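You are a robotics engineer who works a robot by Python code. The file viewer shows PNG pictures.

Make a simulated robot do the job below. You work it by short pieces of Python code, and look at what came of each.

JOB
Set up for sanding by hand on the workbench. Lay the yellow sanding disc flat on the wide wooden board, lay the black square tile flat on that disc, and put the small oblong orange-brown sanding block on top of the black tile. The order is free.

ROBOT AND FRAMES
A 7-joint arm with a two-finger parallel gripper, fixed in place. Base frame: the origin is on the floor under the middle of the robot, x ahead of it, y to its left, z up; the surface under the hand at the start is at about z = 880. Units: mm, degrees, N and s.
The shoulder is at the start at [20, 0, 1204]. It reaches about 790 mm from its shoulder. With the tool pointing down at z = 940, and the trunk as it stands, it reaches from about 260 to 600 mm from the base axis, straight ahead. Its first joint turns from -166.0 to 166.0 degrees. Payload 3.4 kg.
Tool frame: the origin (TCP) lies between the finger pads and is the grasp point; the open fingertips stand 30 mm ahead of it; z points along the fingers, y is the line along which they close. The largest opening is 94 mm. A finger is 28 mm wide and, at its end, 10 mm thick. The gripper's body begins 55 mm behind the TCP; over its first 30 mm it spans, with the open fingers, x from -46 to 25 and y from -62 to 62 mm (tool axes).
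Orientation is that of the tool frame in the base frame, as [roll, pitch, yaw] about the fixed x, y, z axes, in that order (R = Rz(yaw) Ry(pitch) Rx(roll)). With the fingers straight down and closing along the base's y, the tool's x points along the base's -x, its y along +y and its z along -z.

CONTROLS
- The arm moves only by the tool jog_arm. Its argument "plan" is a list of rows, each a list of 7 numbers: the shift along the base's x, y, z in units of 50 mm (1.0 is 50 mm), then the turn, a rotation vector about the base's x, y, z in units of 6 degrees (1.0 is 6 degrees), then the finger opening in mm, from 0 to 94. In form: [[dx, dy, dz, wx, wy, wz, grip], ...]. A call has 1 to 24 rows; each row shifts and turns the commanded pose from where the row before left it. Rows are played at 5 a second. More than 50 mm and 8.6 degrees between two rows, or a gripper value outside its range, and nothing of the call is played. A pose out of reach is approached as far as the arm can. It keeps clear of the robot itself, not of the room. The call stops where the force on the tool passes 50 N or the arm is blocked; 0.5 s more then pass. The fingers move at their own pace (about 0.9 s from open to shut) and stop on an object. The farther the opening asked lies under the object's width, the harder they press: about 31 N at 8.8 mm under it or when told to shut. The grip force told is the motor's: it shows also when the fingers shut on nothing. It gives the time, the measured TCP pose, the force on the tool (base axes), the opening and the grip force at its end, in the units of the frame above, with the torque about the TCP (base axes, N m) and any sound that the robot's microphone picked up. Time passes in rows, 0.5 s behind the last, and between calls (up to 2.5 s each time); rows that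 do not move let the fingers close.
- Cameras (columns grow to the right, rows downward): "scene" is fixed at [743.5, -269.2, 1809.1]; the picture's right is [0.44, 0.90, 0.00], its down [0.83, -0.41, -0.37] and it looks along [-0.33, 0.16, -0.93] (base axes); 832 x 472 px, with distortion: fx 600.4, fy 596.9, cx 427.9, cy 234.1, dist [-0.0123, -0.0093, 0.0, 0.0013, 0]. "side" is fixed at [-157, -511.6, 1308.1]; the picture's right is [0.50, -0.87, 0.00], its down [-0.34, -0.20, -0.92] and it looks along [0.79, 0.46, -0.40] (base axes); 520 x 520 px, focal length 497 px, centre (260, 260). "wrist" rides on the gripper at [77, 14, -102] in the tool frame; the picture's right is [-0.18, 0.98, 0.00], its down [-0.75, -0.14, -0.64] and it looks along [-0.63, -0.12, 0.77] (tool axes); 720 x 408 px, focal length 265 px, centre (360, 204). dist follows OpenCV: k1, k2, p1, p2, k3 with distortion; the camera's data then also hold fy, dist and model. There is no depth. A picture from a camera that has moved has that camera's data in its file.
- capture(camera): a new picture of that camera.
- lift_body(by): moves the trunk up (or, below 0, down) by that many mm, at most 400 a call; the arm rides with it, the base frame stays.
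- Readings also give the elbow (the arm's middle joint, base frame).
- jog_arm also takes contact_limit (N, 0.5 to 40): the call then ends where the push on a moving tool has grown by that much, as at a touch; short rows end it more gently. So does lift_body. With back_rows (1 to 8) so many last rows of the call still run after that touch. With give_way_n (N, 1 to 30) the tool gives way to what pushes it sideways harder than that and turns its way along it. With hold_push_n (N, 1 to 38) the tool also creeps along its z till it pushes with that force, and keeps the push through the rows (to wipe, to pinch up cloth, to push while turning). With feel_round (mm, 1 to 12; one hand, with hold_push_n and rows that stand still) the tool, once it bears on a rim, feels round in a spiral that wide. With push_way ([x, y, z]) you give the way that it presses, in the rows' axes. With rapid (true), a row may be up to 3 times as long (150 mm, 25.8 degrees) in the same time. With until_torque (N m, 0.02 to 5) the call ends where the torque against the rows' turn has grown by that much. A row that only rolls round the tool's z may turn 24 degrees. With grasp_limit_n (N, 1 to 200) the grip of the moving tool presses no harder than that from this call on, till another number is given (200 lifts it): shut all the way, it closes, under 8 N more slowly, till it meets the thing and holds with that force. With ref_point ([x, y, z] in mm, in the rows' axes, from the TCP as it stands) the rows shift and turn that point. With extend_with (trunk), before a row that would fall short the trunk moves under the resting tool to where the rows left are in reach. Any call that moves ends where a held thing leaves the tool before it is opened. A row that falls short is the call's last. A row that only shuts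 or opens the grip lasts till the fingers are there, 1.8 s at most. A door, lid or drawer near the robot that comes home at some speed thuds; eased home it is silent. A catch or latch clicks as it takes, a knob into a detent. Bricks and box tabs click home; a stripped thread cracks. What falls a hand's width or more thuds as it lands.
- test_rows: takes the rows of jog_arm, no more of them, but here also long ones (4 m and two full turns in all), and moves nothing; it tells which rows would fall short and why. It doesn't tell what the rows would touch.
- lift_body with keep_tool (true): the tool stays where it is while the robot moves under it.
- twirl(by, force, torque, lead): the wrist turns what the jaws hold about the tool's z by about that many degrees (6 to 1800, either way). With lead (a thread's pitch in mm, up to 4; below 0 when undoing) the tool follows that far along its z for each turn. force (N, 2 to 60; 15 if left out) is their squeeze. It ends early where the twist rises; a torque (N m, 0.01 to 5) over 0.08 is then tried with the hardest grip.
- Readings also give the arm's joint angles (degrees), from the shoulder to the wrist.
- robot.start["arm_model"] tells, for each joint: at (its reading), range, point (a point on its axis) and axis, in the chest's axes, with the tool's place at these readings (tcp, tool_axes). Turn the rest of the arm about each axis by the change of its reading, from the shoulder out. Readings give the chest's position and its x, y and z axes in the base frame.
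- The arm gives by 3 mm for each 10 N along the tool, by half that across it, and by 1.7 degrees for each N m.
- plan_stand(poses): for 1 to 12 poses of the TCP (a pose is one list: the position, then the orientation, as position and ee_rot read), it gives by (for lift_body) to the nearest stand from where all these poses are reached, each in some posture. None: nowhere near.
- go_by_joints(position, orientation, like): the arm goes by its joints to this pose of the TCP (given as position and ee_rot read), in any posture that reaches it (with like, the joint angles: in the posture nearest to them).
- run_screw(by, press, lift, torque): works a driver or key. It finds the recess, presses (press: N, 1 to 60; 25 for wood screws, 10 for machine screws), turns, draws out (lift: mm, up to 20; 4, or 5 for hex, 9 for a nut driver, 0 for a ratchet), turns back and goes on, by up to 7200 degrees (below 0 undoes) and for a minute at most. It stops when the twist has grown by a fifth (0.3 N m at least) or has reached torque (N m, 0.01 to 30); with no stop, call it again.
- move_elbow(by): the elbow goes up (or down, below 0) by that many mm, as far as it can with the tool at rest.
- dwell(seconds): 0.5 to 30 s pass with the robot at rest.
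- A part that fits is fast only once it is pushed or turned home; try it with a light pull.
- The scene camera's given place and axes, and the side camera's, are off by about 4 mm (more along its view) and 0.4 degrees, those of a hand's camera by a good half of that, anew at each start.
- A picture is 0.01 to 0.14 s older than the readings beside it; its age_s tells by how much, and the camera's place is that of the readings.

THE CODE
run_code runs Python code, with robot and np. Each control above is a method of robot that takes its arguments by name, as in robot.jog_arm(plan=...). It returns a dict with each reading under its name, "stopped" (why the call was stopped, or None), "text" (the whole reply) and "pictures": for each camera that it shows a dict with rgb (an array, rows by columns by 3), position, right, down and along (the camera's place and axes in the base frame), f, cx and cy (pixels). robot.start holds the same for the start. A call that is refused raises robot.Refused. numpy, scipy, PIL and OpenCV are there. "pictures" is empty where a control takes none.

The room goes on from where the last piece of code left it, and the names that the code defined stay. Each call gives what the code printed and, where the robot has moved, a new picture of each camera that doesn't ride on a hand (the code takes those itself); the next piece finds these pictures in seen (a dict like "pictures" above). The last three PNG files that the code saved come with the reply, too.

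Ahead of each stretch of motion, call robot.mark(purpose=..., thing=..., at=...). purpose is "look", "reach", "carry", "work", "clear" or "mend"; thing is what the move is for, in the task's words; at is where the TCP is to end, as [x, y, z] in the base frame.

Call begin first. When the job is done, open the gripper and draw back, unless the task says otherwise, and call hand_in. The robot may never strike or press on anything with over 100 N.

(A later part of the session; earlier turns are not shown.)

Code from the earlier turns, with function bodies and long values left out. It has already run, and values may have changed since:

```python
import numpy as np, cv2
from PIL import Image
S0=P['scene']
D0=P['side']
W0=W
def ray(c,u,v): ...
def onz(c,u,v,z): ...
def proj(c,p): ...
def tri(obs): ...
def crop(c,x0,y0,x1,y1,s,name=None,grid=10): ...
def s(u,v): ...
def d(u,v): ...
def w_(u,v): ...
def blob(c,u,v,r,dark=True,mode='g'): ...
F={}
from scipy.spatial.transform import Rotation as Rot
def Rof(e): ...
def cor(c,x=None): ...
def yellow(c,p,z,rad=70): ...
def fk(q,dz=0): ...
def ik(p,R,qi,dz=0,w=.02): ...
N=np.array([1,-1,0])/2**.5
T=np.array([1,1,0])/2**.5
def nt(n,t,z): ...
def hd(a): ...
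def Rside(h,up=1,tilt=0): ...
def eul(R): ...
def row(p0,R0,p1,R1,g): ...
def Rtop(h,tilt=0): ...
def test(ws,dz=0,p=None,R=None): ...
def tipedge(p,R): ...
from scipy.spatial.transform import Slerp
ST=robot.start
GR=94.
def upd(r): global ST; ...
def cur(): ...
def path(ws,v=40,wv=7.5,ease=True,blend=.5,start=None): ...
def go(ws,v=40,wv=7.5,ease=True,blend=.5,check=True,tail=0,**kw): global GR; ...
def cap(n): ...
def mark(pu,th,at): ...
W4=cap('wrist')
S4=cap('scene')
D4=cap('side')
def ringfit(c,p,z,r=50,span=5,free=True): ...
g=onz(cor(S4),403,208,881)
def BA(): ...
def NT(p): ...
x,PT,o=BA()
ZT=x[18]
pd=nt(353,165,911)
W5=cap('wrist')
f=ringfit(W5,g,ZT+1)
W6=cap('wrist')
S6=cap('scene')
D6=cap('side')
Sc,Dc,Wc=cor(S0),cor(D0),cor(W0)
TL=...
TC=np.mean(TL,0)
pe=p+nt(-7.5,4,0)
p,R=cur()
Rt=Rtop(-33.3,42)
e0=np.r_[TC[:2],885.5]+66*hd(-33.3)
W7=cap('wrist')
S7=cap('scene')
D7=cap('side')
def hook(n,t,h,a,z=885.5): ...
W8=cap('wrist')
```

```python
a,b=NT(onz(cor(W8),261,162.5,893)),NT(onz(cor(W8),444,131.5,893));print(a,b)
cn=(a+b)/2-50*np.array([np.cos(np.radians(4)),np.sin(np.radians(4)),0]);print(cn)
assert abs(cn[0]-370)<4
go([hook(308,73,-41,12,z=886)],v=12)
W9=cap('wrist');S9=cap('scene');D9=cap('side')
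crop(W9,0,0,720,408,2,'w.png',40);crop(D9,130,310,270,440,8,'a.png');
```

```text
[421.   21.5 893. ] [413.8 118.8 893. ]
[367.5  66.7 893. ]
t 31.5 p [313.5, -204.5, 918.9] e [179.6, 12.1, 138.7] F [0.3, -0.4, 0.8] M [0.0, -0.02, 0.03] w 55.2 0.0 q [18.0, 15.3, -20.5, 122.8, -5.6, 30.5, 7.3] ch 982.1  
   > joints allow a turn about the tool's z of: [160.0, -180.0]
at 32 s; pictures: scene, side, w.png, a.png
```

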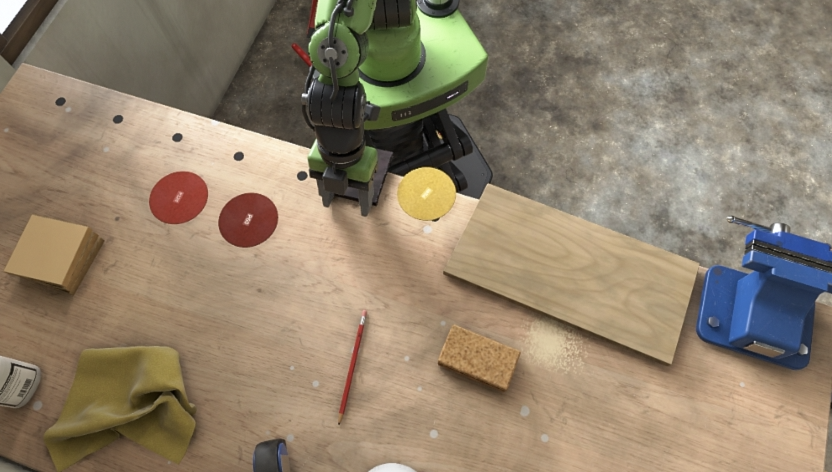

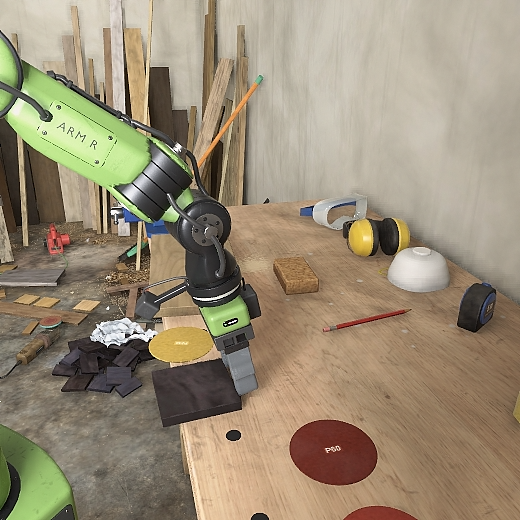

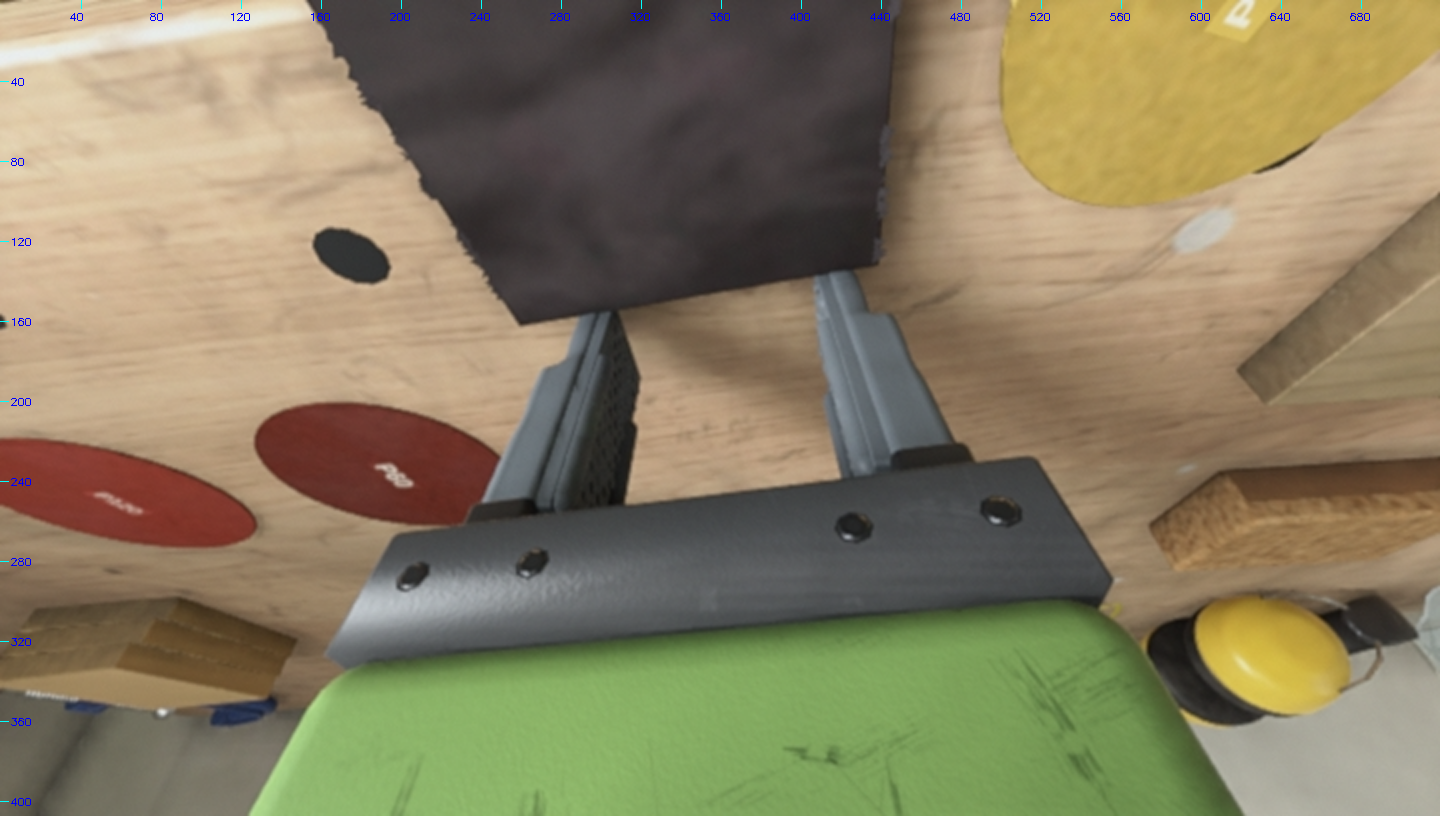

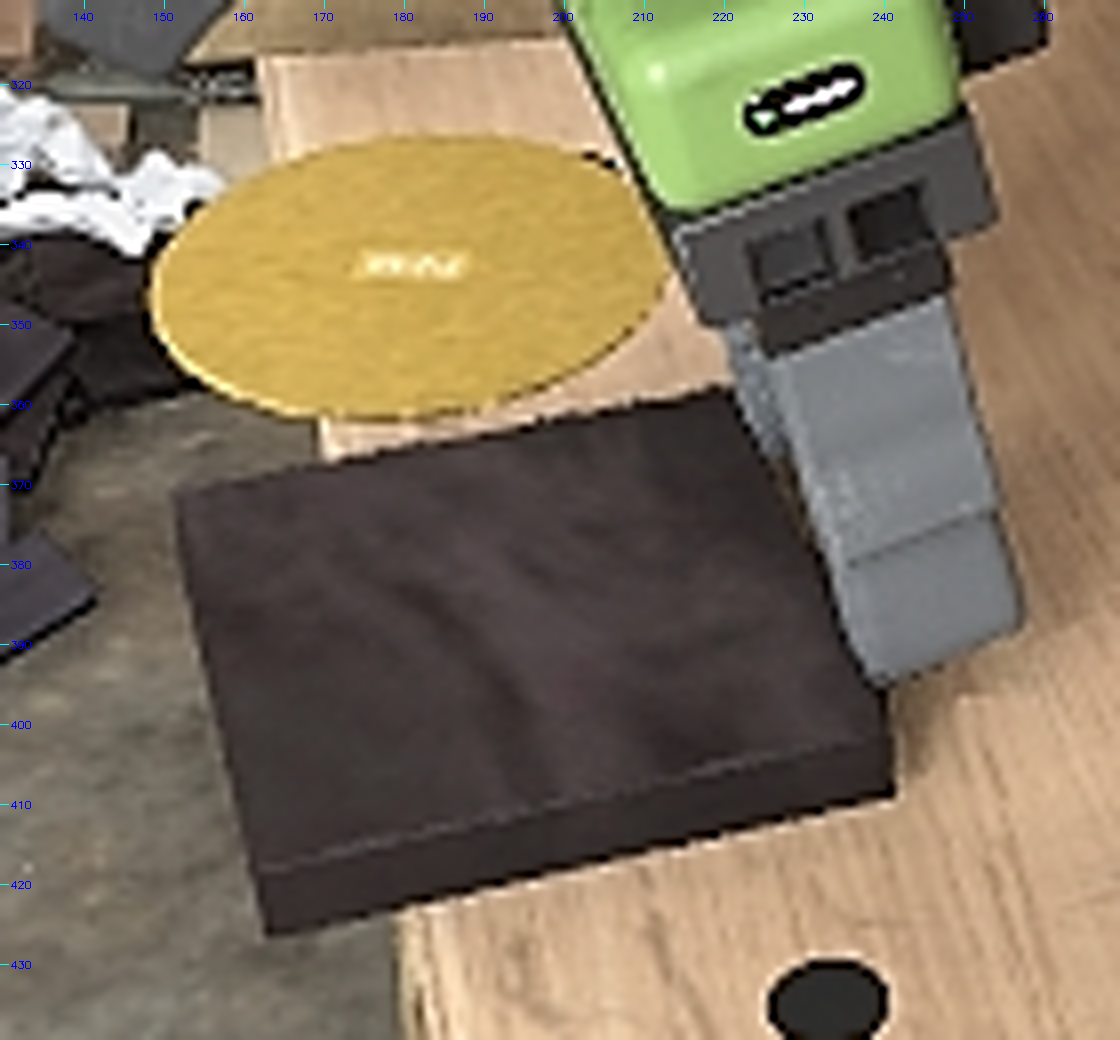

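```python
TL2=[onz(cor(D9),*u,893) for u in[(151.3,371),(221,357.5),(241.5,401),(161,418.5)]];print([NT(p) for p in TL2],NT(np.mean(TL2,0)))
def box(x,y,z,k=4):return np.array([[a,b,c] for a in np.linspace(*x,k) for b in np.linspace(*y,k) for c in np.linspace(*z,k)])
def handpts(g):
    return np.vstack([box((-14,14),(g/2,g/2+10),(8,30)),box((-14,14),(-g/2-10,-g/2),(8,30)),box((-15,15),(g/2,g/2+16),(-55,8)),box((-15,15),(-g/2-16,-g/2),(-55,8)),box((-25,25),(-62,62),(-105,-55),6),box((-46,-25),(-20,20),(-105,-55)),box((-45,45),(-50,50),(-250,-105),6),box((65,105),(-5,35),(-130,-90))])
BA_=PT['bA'];BT=(PT['bD']-PT['bA']);BT/=np.linalg.norm(BT);BN=np.array([BT[1],-BT[0],0])
def BB(p):return np.array([(p-BA_)@BN,(p-BA_)@BT,p[2]])
def bb(a,b,z):return np.r_[(BA_+a*BN+b*BT)[:2],z]
def sdbox(q,lo,hi):
    d=np.maximum(np.array(lo)-q,q-np.array(hi));return np.linalg.norm(np.maximum(d,0),axis=1)+np.minimum(d.max(1),0)
def sim(ws,tile=True,disc=True,start=None,**kw):
    rows=path(ws,start=start,**kw);p,R=start or cur();q=np.array(ST['joint angles'])
    for r in rows:
        p=p+50*np.array(r[:3]);R=Rot.from_rotvec(np.radians(6*np.array(r[3:6]))).as_matrix()@R
        P_=handpts(r[6])@R.T+p;Q=np.c_[P_@N,P_@T,P_[:,2]];B=np.c_[(P_-BA_)@BN,(P_-BA_)@BT,P_[:,2]]
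        q,e=ik(p,R,q,-221)
        print(NT(p),'bench %.0f board %.0f'%(sdbox(Q,[284,-700,835],[900,900,880]).min(),sdbox(B,[0,0,880],[172,360,898]).min()),'tile %.0f'%sdbox(Q,[252,18,880],[360,124,893]).min() if tile else '','disc %.0f'%sdbox(Q,[254,143,880],[354,243,881]).min() if disc else '',q,round(e))
    if start is None:print(robot.test_rows(plan=rows)['text'])
p,R=cur()
Rd=Rside(-72,-1);gd=nt(273,199,880.7)-30*hd(-72)
def mid(A,B,f):return Slerp([0,1],Rot.from_matrix([A,B]))(f).as_matrix()
ws=[(p+nt(12,0,35),R,54),(nt(300,190,985),mid(R,Rd,.5),40),(gd-45*hd(-72)+[0,0,45],Rd,26),(gd-42*hd(-72),Rd,24)]
sim(ws)
```

```text
[array([255.4, 114.3, 893. ]), array([354.2, 120.9, 893. ]), array([361.1,  21. , 893. ]), array([260.4,  15.1, 893. ])] [307.8  67.8 893. ]
[371.4  77.1 934. ] bench 21 board 159 tile 9 disc 36 [ 18.1  14.6 -20.6 119.9  -5.7  34.1   7.5] 0
[374.1  82.4 953.8] bench 40 board 159 tile 28 disc 48 [ 15.5  12.8 -20.  117.4  -1.9  37.8   6.9] 0
[363.4  98.6 959.8] bench 43 board 147 tile 30 disc 44 [  7.9  10.9 -17.2 119.6   9.5  36.3   5.8] 0
[351.6 115.5 964.5] bench 44 board 134 tile 34 disc 43 [  0.4  10.3 -14.  121.5  20.8  34.9   5.5] 0
[339.9 132.5 969.2] bench 46 board 122 tile 41 disc 45 [ -6.9  11.  -10.8 122.6  31.2  34.2   5.6] 0
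[328.2 149.4 973.8] bench 49 board 111 tile 51 disc 48 [-13.9  13.   -8.1 123.   40.9  34.2   5.5] 0
[316.4 166.3 978.5] bench 53 board 100 tile 62 disc 52 [-20.5  16.   -6.1 122.8  49.7  34.7   5. ] 0
[304.6 183.1 982.9] bench 58 board 89 tile 74 disc 57 [-26.8  19.8  -4.9 122.   57.8  35.4   3.7] 0
[291.5 193.9 979.6] bench 56 board 76 tile 78 disc 55 [-32.1  24.   -3.8 123.   63.8  35.    4.1] 0
[277.5 200.3 970.8] bench 49 board 60 tile 75 disc 48 [-36.7  28.9  -2.8 125.3  68.1  34.3   6.2] 0
[263.4 206.8 961.9] bench 44 board 51 tile 75 disc 41 [-41.1  34.2  -2.  127.   71.9  34.4   8.1] 0
[249.3 213.3 953. ] bench 42 board 54 tile 75 disc 36 [-45.3  40.   -1.4 128.2  75.2  34.9   9.4] 0
[235.3 219.7 944.1] bench 40 board 57 tile 77 disc 31 [-49.2  46.   -0.9 128.7  78.3  35.8  10.1] 0
[221.2 226.2 935.2] bench 43 board 57 tile 80 disc 28 [-53.   52.2  -0.7 128.7  81.1  36.9   9.9] 0
[209.  231.7 922.8] bench 46 board 59 tile 85 disc 22 [-56.1  58.4  -0.5 128.1  83.2  37.9   9.8] 0
[207.9 232.2 896.6] bench 43 board 60 tile 85 disc 13 [-56.   63.7   0.2 126.4  82.4  37.4  12.8] 0
[208.8 231.7 880.7] bench 42 board 60 tile 85 disc 17 [-55.5  66.5   0.6 125.1  81.6  37.   14.6] 0
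every row is in reach
at 32 s; pictures: scene, side
```

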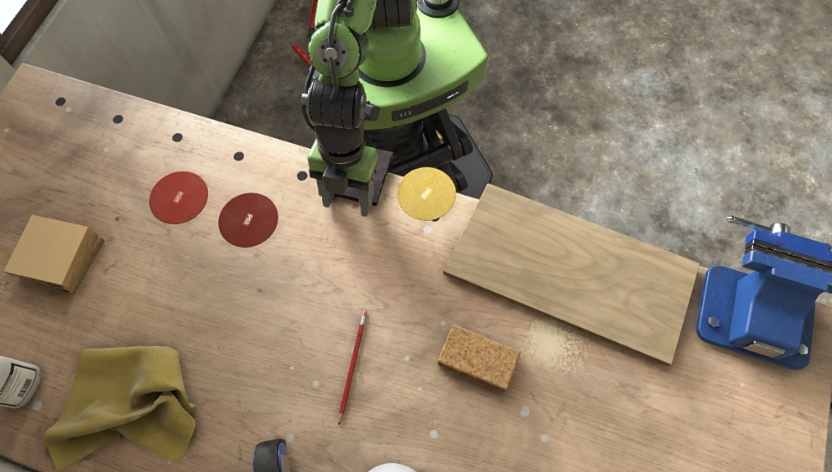

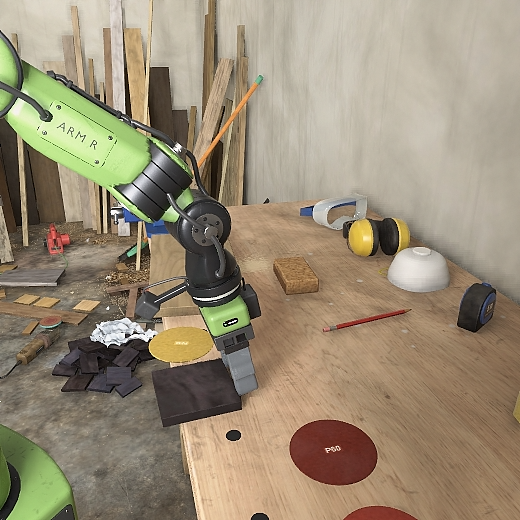

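```python
mark('reach','yellow sanding disc',gd)
ws=[(p+nt(12,0,35),R,54),(nt(300,190,985),mid(R,Rd,.5),40),(gd-54*hd(-72)+[0,0,40],Rd,26),(gd-44*hd(-72),Rd,24)]
go(ws,v=34,wv=7)
W10=cap('wrist');S10=cap('scene');D10=cap('side')
crop(W10,0,0,720,408,2,'w.png',40);crop(D10,60,270,230,400,7,'a.png');print(ws[-1][0],eul(Rd))
```

```text
t 36.0 p [311.3, 18.8, 882.0] e [-89.8, -0.2, -161.9] F [-0.6, -0.8, -0.5] M [0.01, -0.03, -0.03] w 23.0 0.0 q [-65.7, 67.3, -13.9, 125.9, 67.3, 38.2, 15.5] ch 983.5  
   > joints allow a turn about the tool's z of: [150.0, -180.0]
[310.9  18.1 880.7] [ -90.    0. -162.]
at 36 s; pictures: scene, side, w.png, a.png
```

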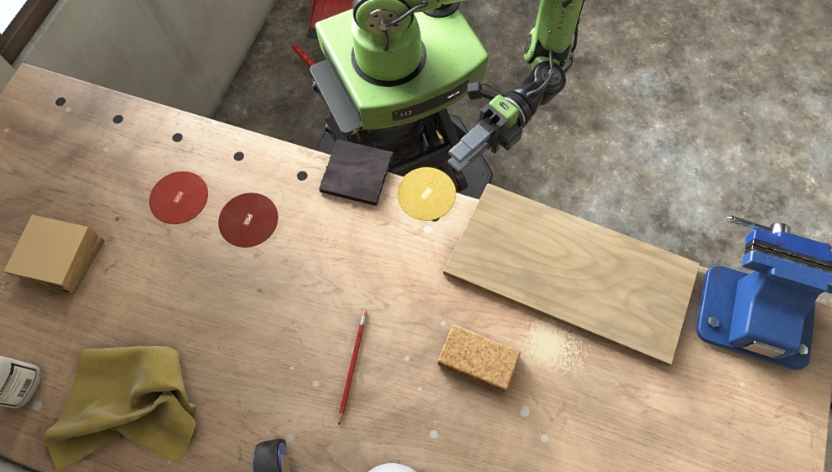

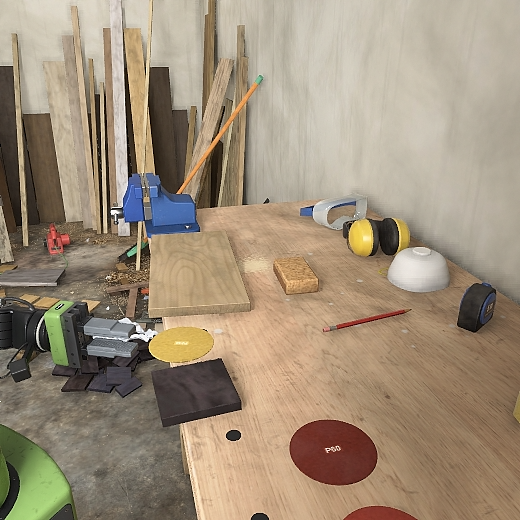

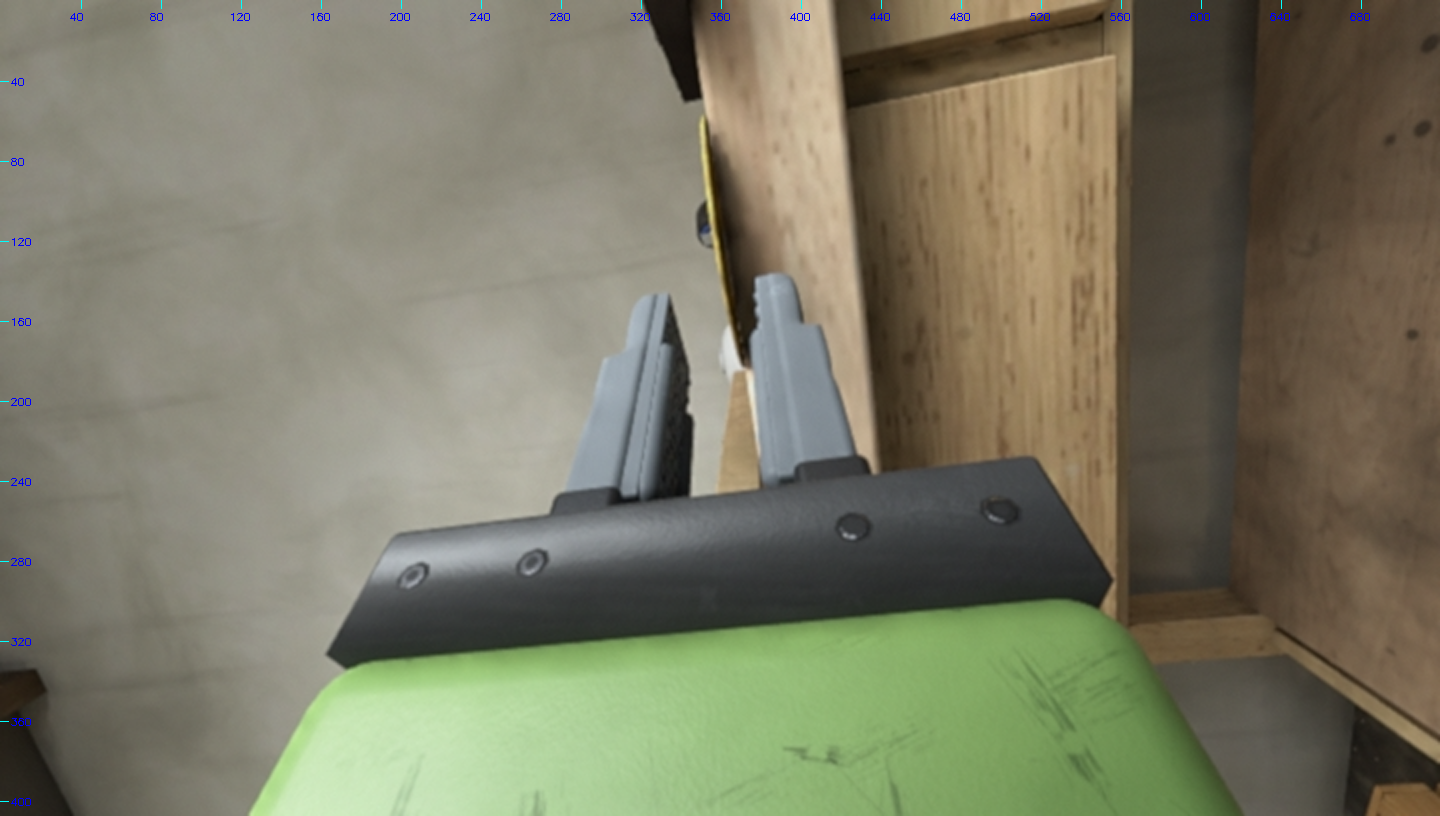

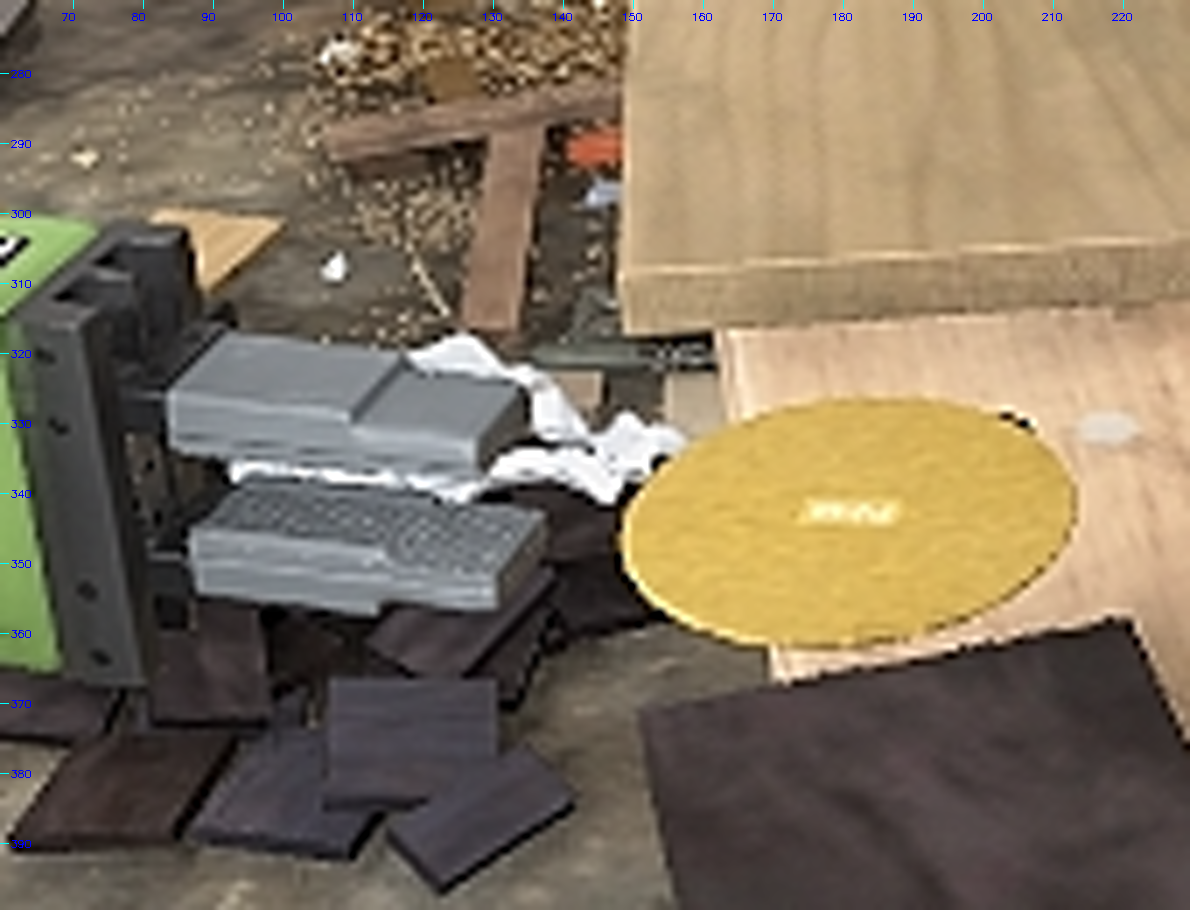

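```python
def over(c,box_,s,lines,name=None):
    x0,y0,x1,y1=box_;im=crop(c,x0,y0,x1,y1,s);cc=cor(c)
    for pts,col in lines:
        for q in pts:
            u=(proj(cc,q)-[x0,y0]+.5)*s;cv2.circle(im,(int(u[0]),int(u[1])),2,col,-1)
    if name:Image.fromarray(im).save(name)
    return im
def tips():
    p,R=cur();g=ST['width']/2;return [p+R@[a,b,30] for a in(-14,14) for b in(-g,g,-g-10,g+10)]
def ring(c,z,r=50,st=10):return [np.r_[c[:2],z]+r*hd(a) for a in range(0,360,st)]
RED=(255,0,0);GRN=(0,255,0);BLU=(0,120,255)
DC=nt(304,192.7,0)
L=[(tips(),RED),(ring(DC,880.5)[5:24],BLU),([nt(284,t,880) for t in range(20,300,10)],GRN)]
over(W10,(300,30,430,200),7,L,'a.png');over(D10,(100,300,220,380),9,L,'b.png');over(S10,(380,130,500,230),9,L,'c.png');
```

```text
at 36 s; pictures: a.png, b.png, c.png
```

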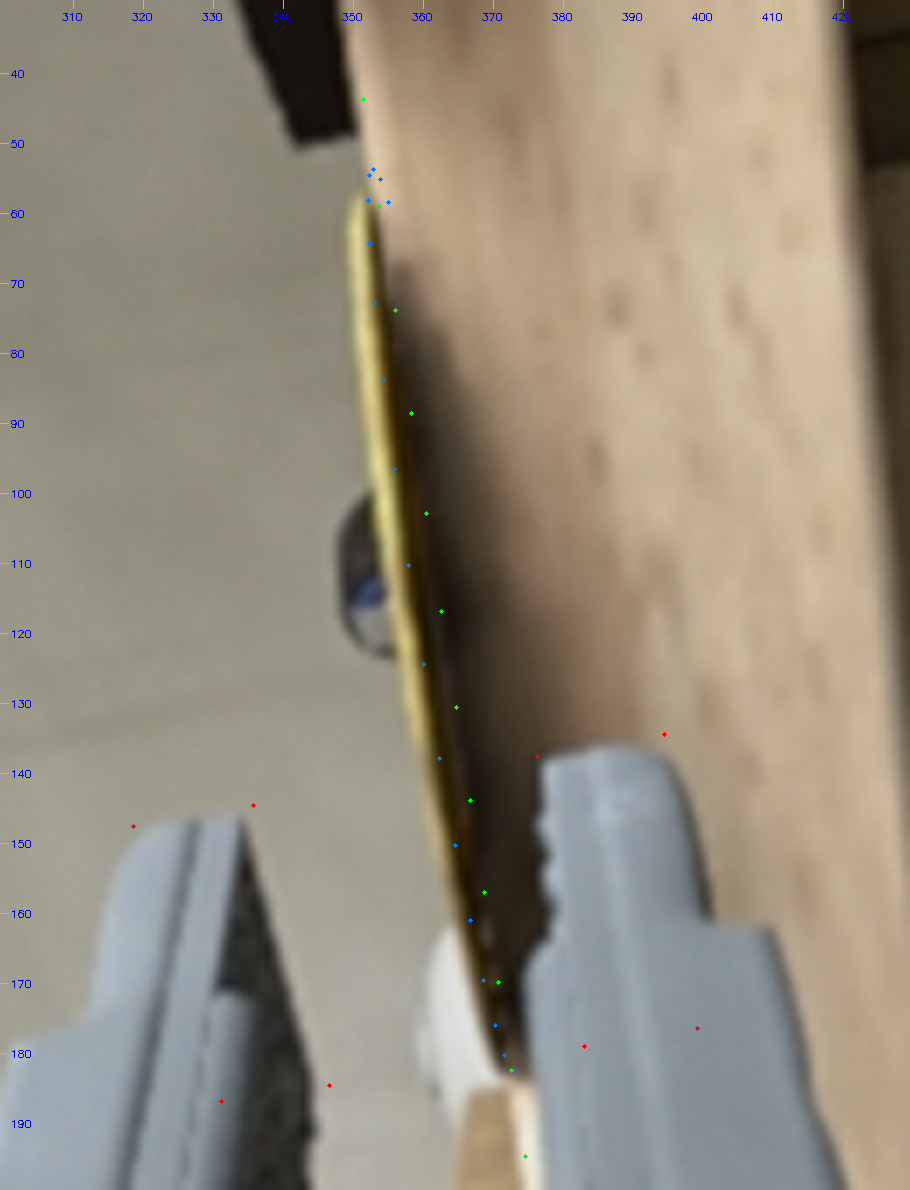

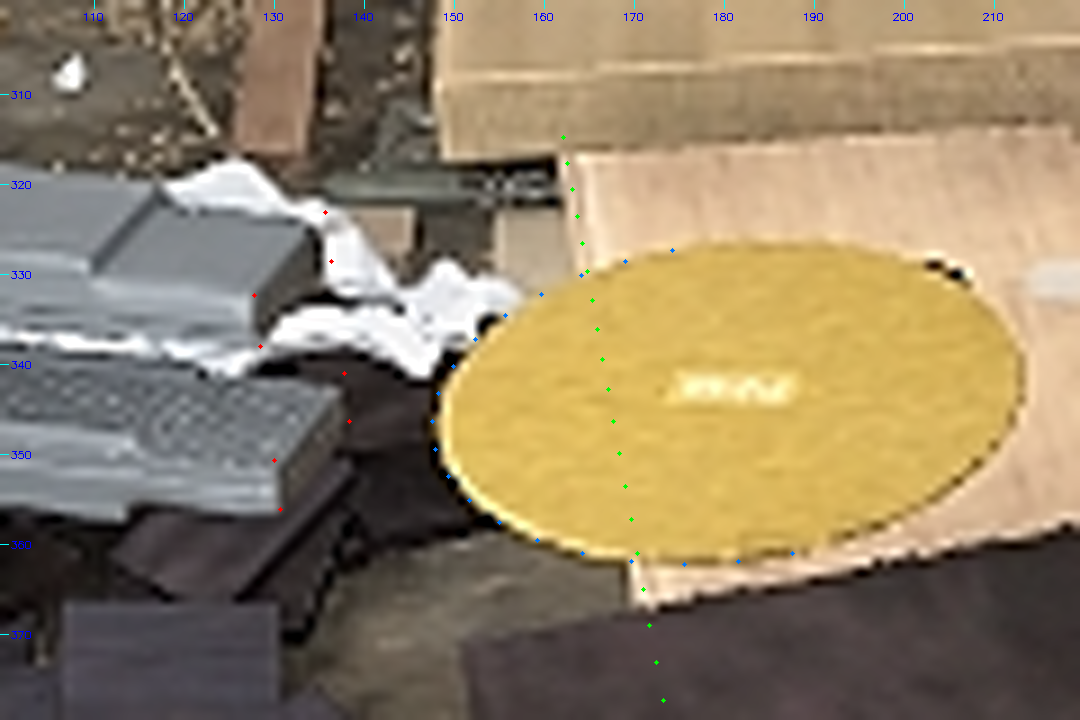

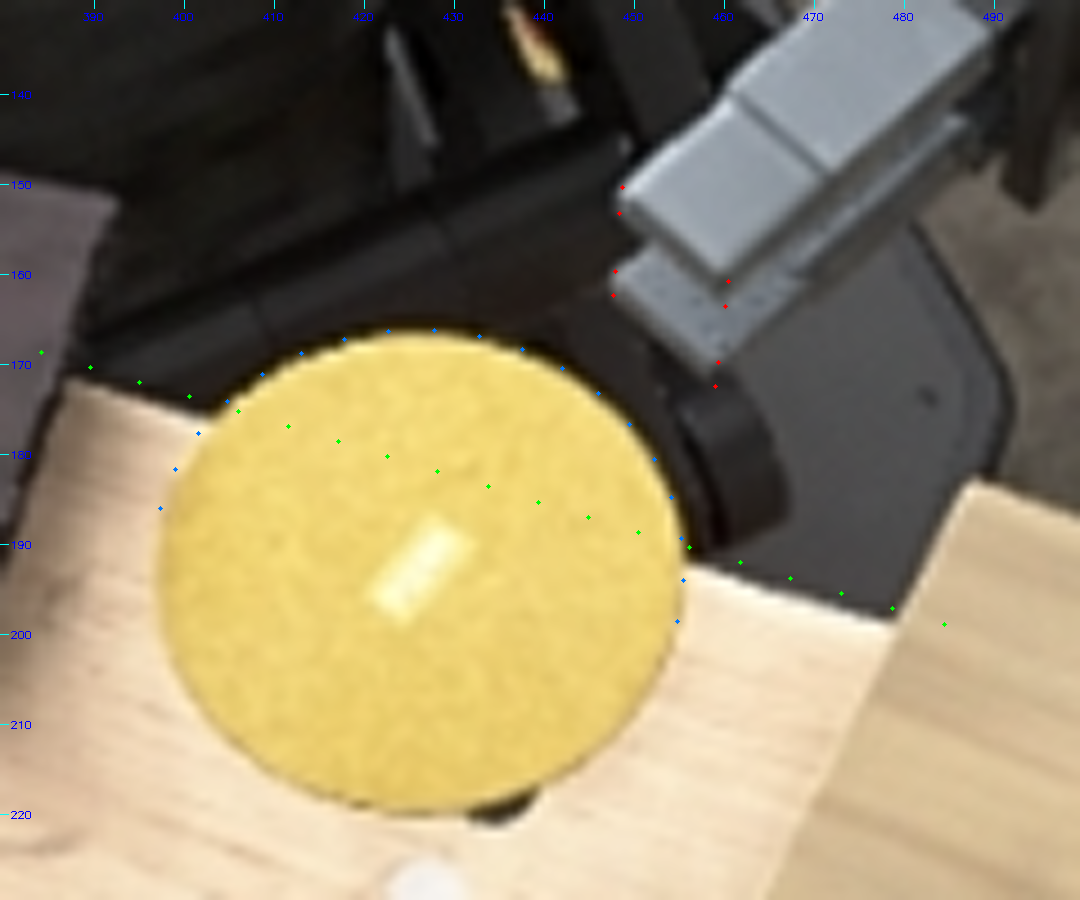

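```python
p,R=cur()
for h in(-80,-86,-92):
    for s_ in(80,95,110,125):
        q=bb(26,s_,906)-82*hd(h)
        print(h,s_,test([(q+[0,0,25],Rside(h,-1)),(q,Rside(h,-1)),(q-25*BN,Rside(h,-1))],0,p,R))
gd[2]=881.8
go([(gd,Rd,24)],v=14)
p,R=cur();print(NT(p+30*R[:,2]))
W11=cap('wrist');over(W11,(280,30,430,260),5,[(tips(),RED),(ring(DC,880.5)[5:24],BLU)],'a.png');
```

```text
-80 80 every row is in reach
-80 95 every row is in reach
-80 110 every row is in reach
-80 125 every row is in reach
-86 80 every row is in reach
-86 95 every row is in reach
-86 110 every row is in reach
-86 125 would fall short: row 1, 2, 3 (row 1: the arm would meet the robot's body; short by 18.0 mm and 1.0 degrees; no clear posture reac
-92 80 every row is in reach
-92 95 would fall short: row 1, 3 (row 1: the arm would meet the robot's body; short by 18.0 mm and 2.0 degrees; no clear posture reaches
-92 110 would fall short: row 1, 2, 3 (row 1: the arm would meet the robot's body; short by 30.0 mm and 3.0 degrees; no clear posture reac
-92 125 would fall short: row 1, 2, 3 (row 1: the arm would meet the robot's body; short by 41.0 mm and 3.0 degrees; no clear posture reac
t 37.3 p [324.0, -23.8, 880.1] e [-89.8, -0.2, -162.0] F [-0.3, -0.1, 0.1] M [-0.02, 0.01, 0.03] w 23.0 0.1 q [-60.0, 67.9, -15.6, 130.3, 65.1, 30.0, 19.4] ch 983.5  
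   > joints allow a turn about the tool's z of: [150.0, -190.0]
[272.7 198.7 880.2]
at 37 s; pictures: scene, side, a.png
```

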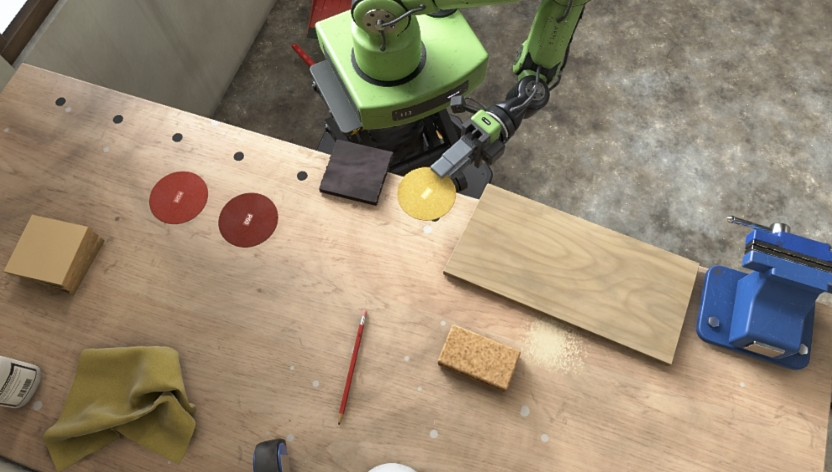

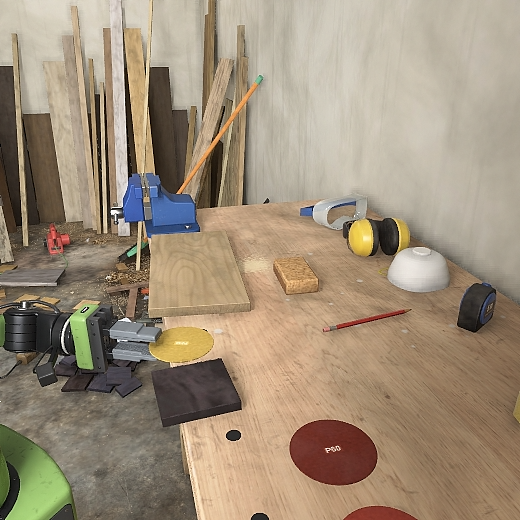

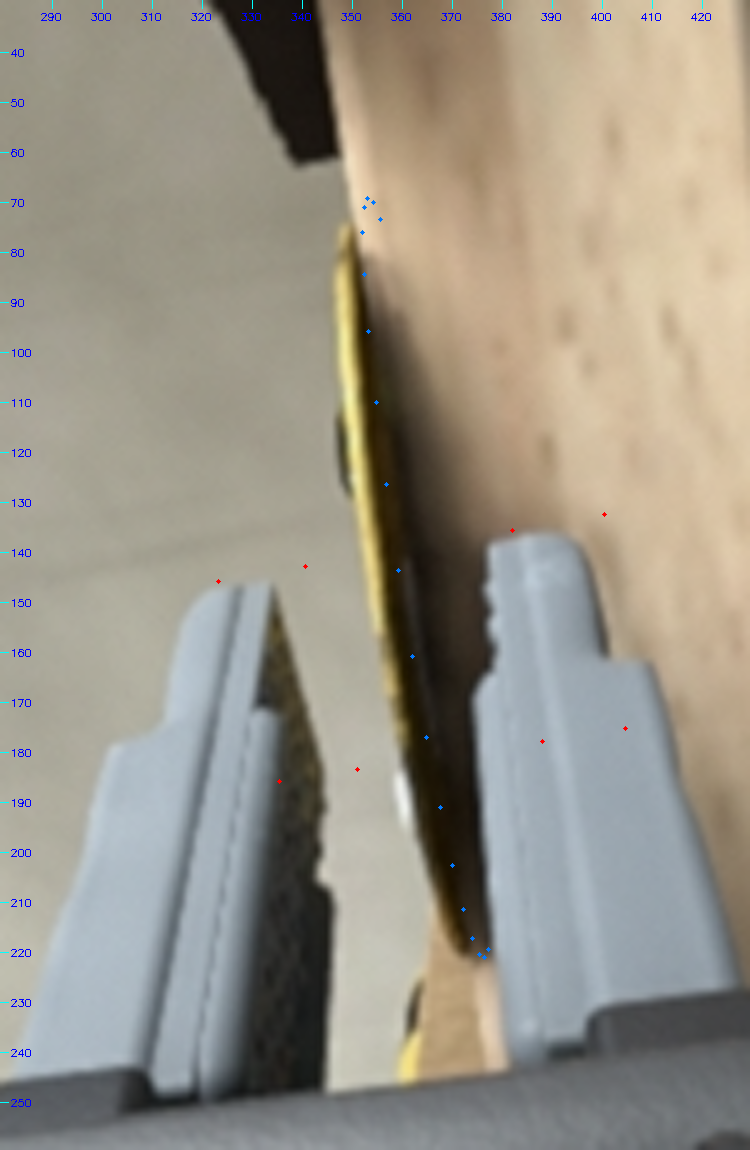

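```python
CMD=[gd+[-.2,0,-.3],Rd.copy()]
def meas():return np.array(ST['position'],float),Rof(ST['ee_rot'])
def cur():return CMD[0].copy(),CMD[1].copy()
def go(ws,v=40,wv=7.5,ease=True,blend=.5,check=True,tail=0,**kw):
    global GR
    rows=path(ws,v,wv,ease,blend);rows+=[[0]*6+[rows[-1][6]]]*tail
    assert len(rows)<=24,len(rows)
    if check:
        t=robot.test_rows(plan=rows)['text']
        assert 'every row' in t,t
    GR=rows[-1][6]
    r=upd(robot.jog_arm(plan=rows,**kw))
    if r['stopped']:
        a=np.array(ws[-1][0])-CMD[0];f=np.clip((meas()[0]-CMD[0])@a/(a@a+1e-9),0,1)
        if len(ws)==1: CMD[0]=CMD[0]+f*a;CMD[1]=mid(CMD[1],ws[-1][1],f)
        else: CMD[0],CMD[1]=meas()
    else: CMD[0]=np.array(ws[-1][0],float);CMD[1]=ws[-1][1]
    print('   meas-cmd',meas()[0]-CMD[0],np.degrees(Rot.from_matrix(meas()[1]@CMD[1].T).as_rotvec()))
    return r
def grip(g,**kw):
    global GR;GR=g
    return upd(robot.jog_arm(plan=[[0]*6+[g]],**kw))
grip(0)
relD=Rd.T@(np.r_[nt(304.5,192.5,0)[:2],CMD[0][2]]-CMD[0]);print(relD)
W12=cap('wrist')
Rp=Rside(-54,-1);pp=bb(26,98,899.5)-Rp@relD;print([BB(pp+Rp@[a,0,30]) for a in(-14,14)])
mark('carry','yellow sanding disc',pp)
p,R=cur()
assert ST['width']<4 and ST['grip_force']>10
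go([(p+[0,0,42]-6*N,R,0),(pp+[0,0,26]-4*BN,Rp,0),(pp+[0,0,7],Rp,0)],v=28)
W13=cap('wrist');S13=cap('scene');D13=cap('side')
Image.fromarray(np.hstack([crop(W12,280,0,440,260,4),crop(W13,280,0,440,260,4)])).save('a.png')
L=[(tips(),RED),(ring(bb(26,98,0),906.5),BLU),([bb(0,t,897.5) for t in range(0,300,10)],GRN)]
over(D13,(90,240,230,330),8,L,'b.png');over(S13,(480,150,620,260),8,L,'c.png');
```

```text
t 38.1 p [324.4, -23.8, 880.2] e [-90.1, 0.2, -161.9] F [0.3, -0.6, -0.2] M [0.04, 0.01, 0.01] w 0.6 30.9 q [-59.9, 67.5, -15.6, 130.3, 65.0, 29.9, 19.6] ch 983.5  
   > mean force: [0.22, -0.04, -0.28]
   > joints allow a turn about the tool's z of: [150.0, -190.0]
[-8.7  0.  61.1]
[array([ -4.6, 105.7, 899.5]), array([ -6.8,  77.8, 899.5])]
t 40.5 p [437.4, 106.8, 905.6] e [-89.8, -0.1, -144.3] F [0.9, -0.3, -0.8] M [0.02, 0.01, 0.0] w 0.5 31.0 q [-68.0, 71.2, -27.4, 100.1, 69.1, 27.1, -11.0] ch 981.9  
   > joints allow a turn about the tool's z of: [180.0, -170.0]
   meas-cmd [ 0.5  0.9 -0.9] [-0.2 -0.  -0.3]
at 41 s; pictures: scene, side, a.png, b.png, c.png
```

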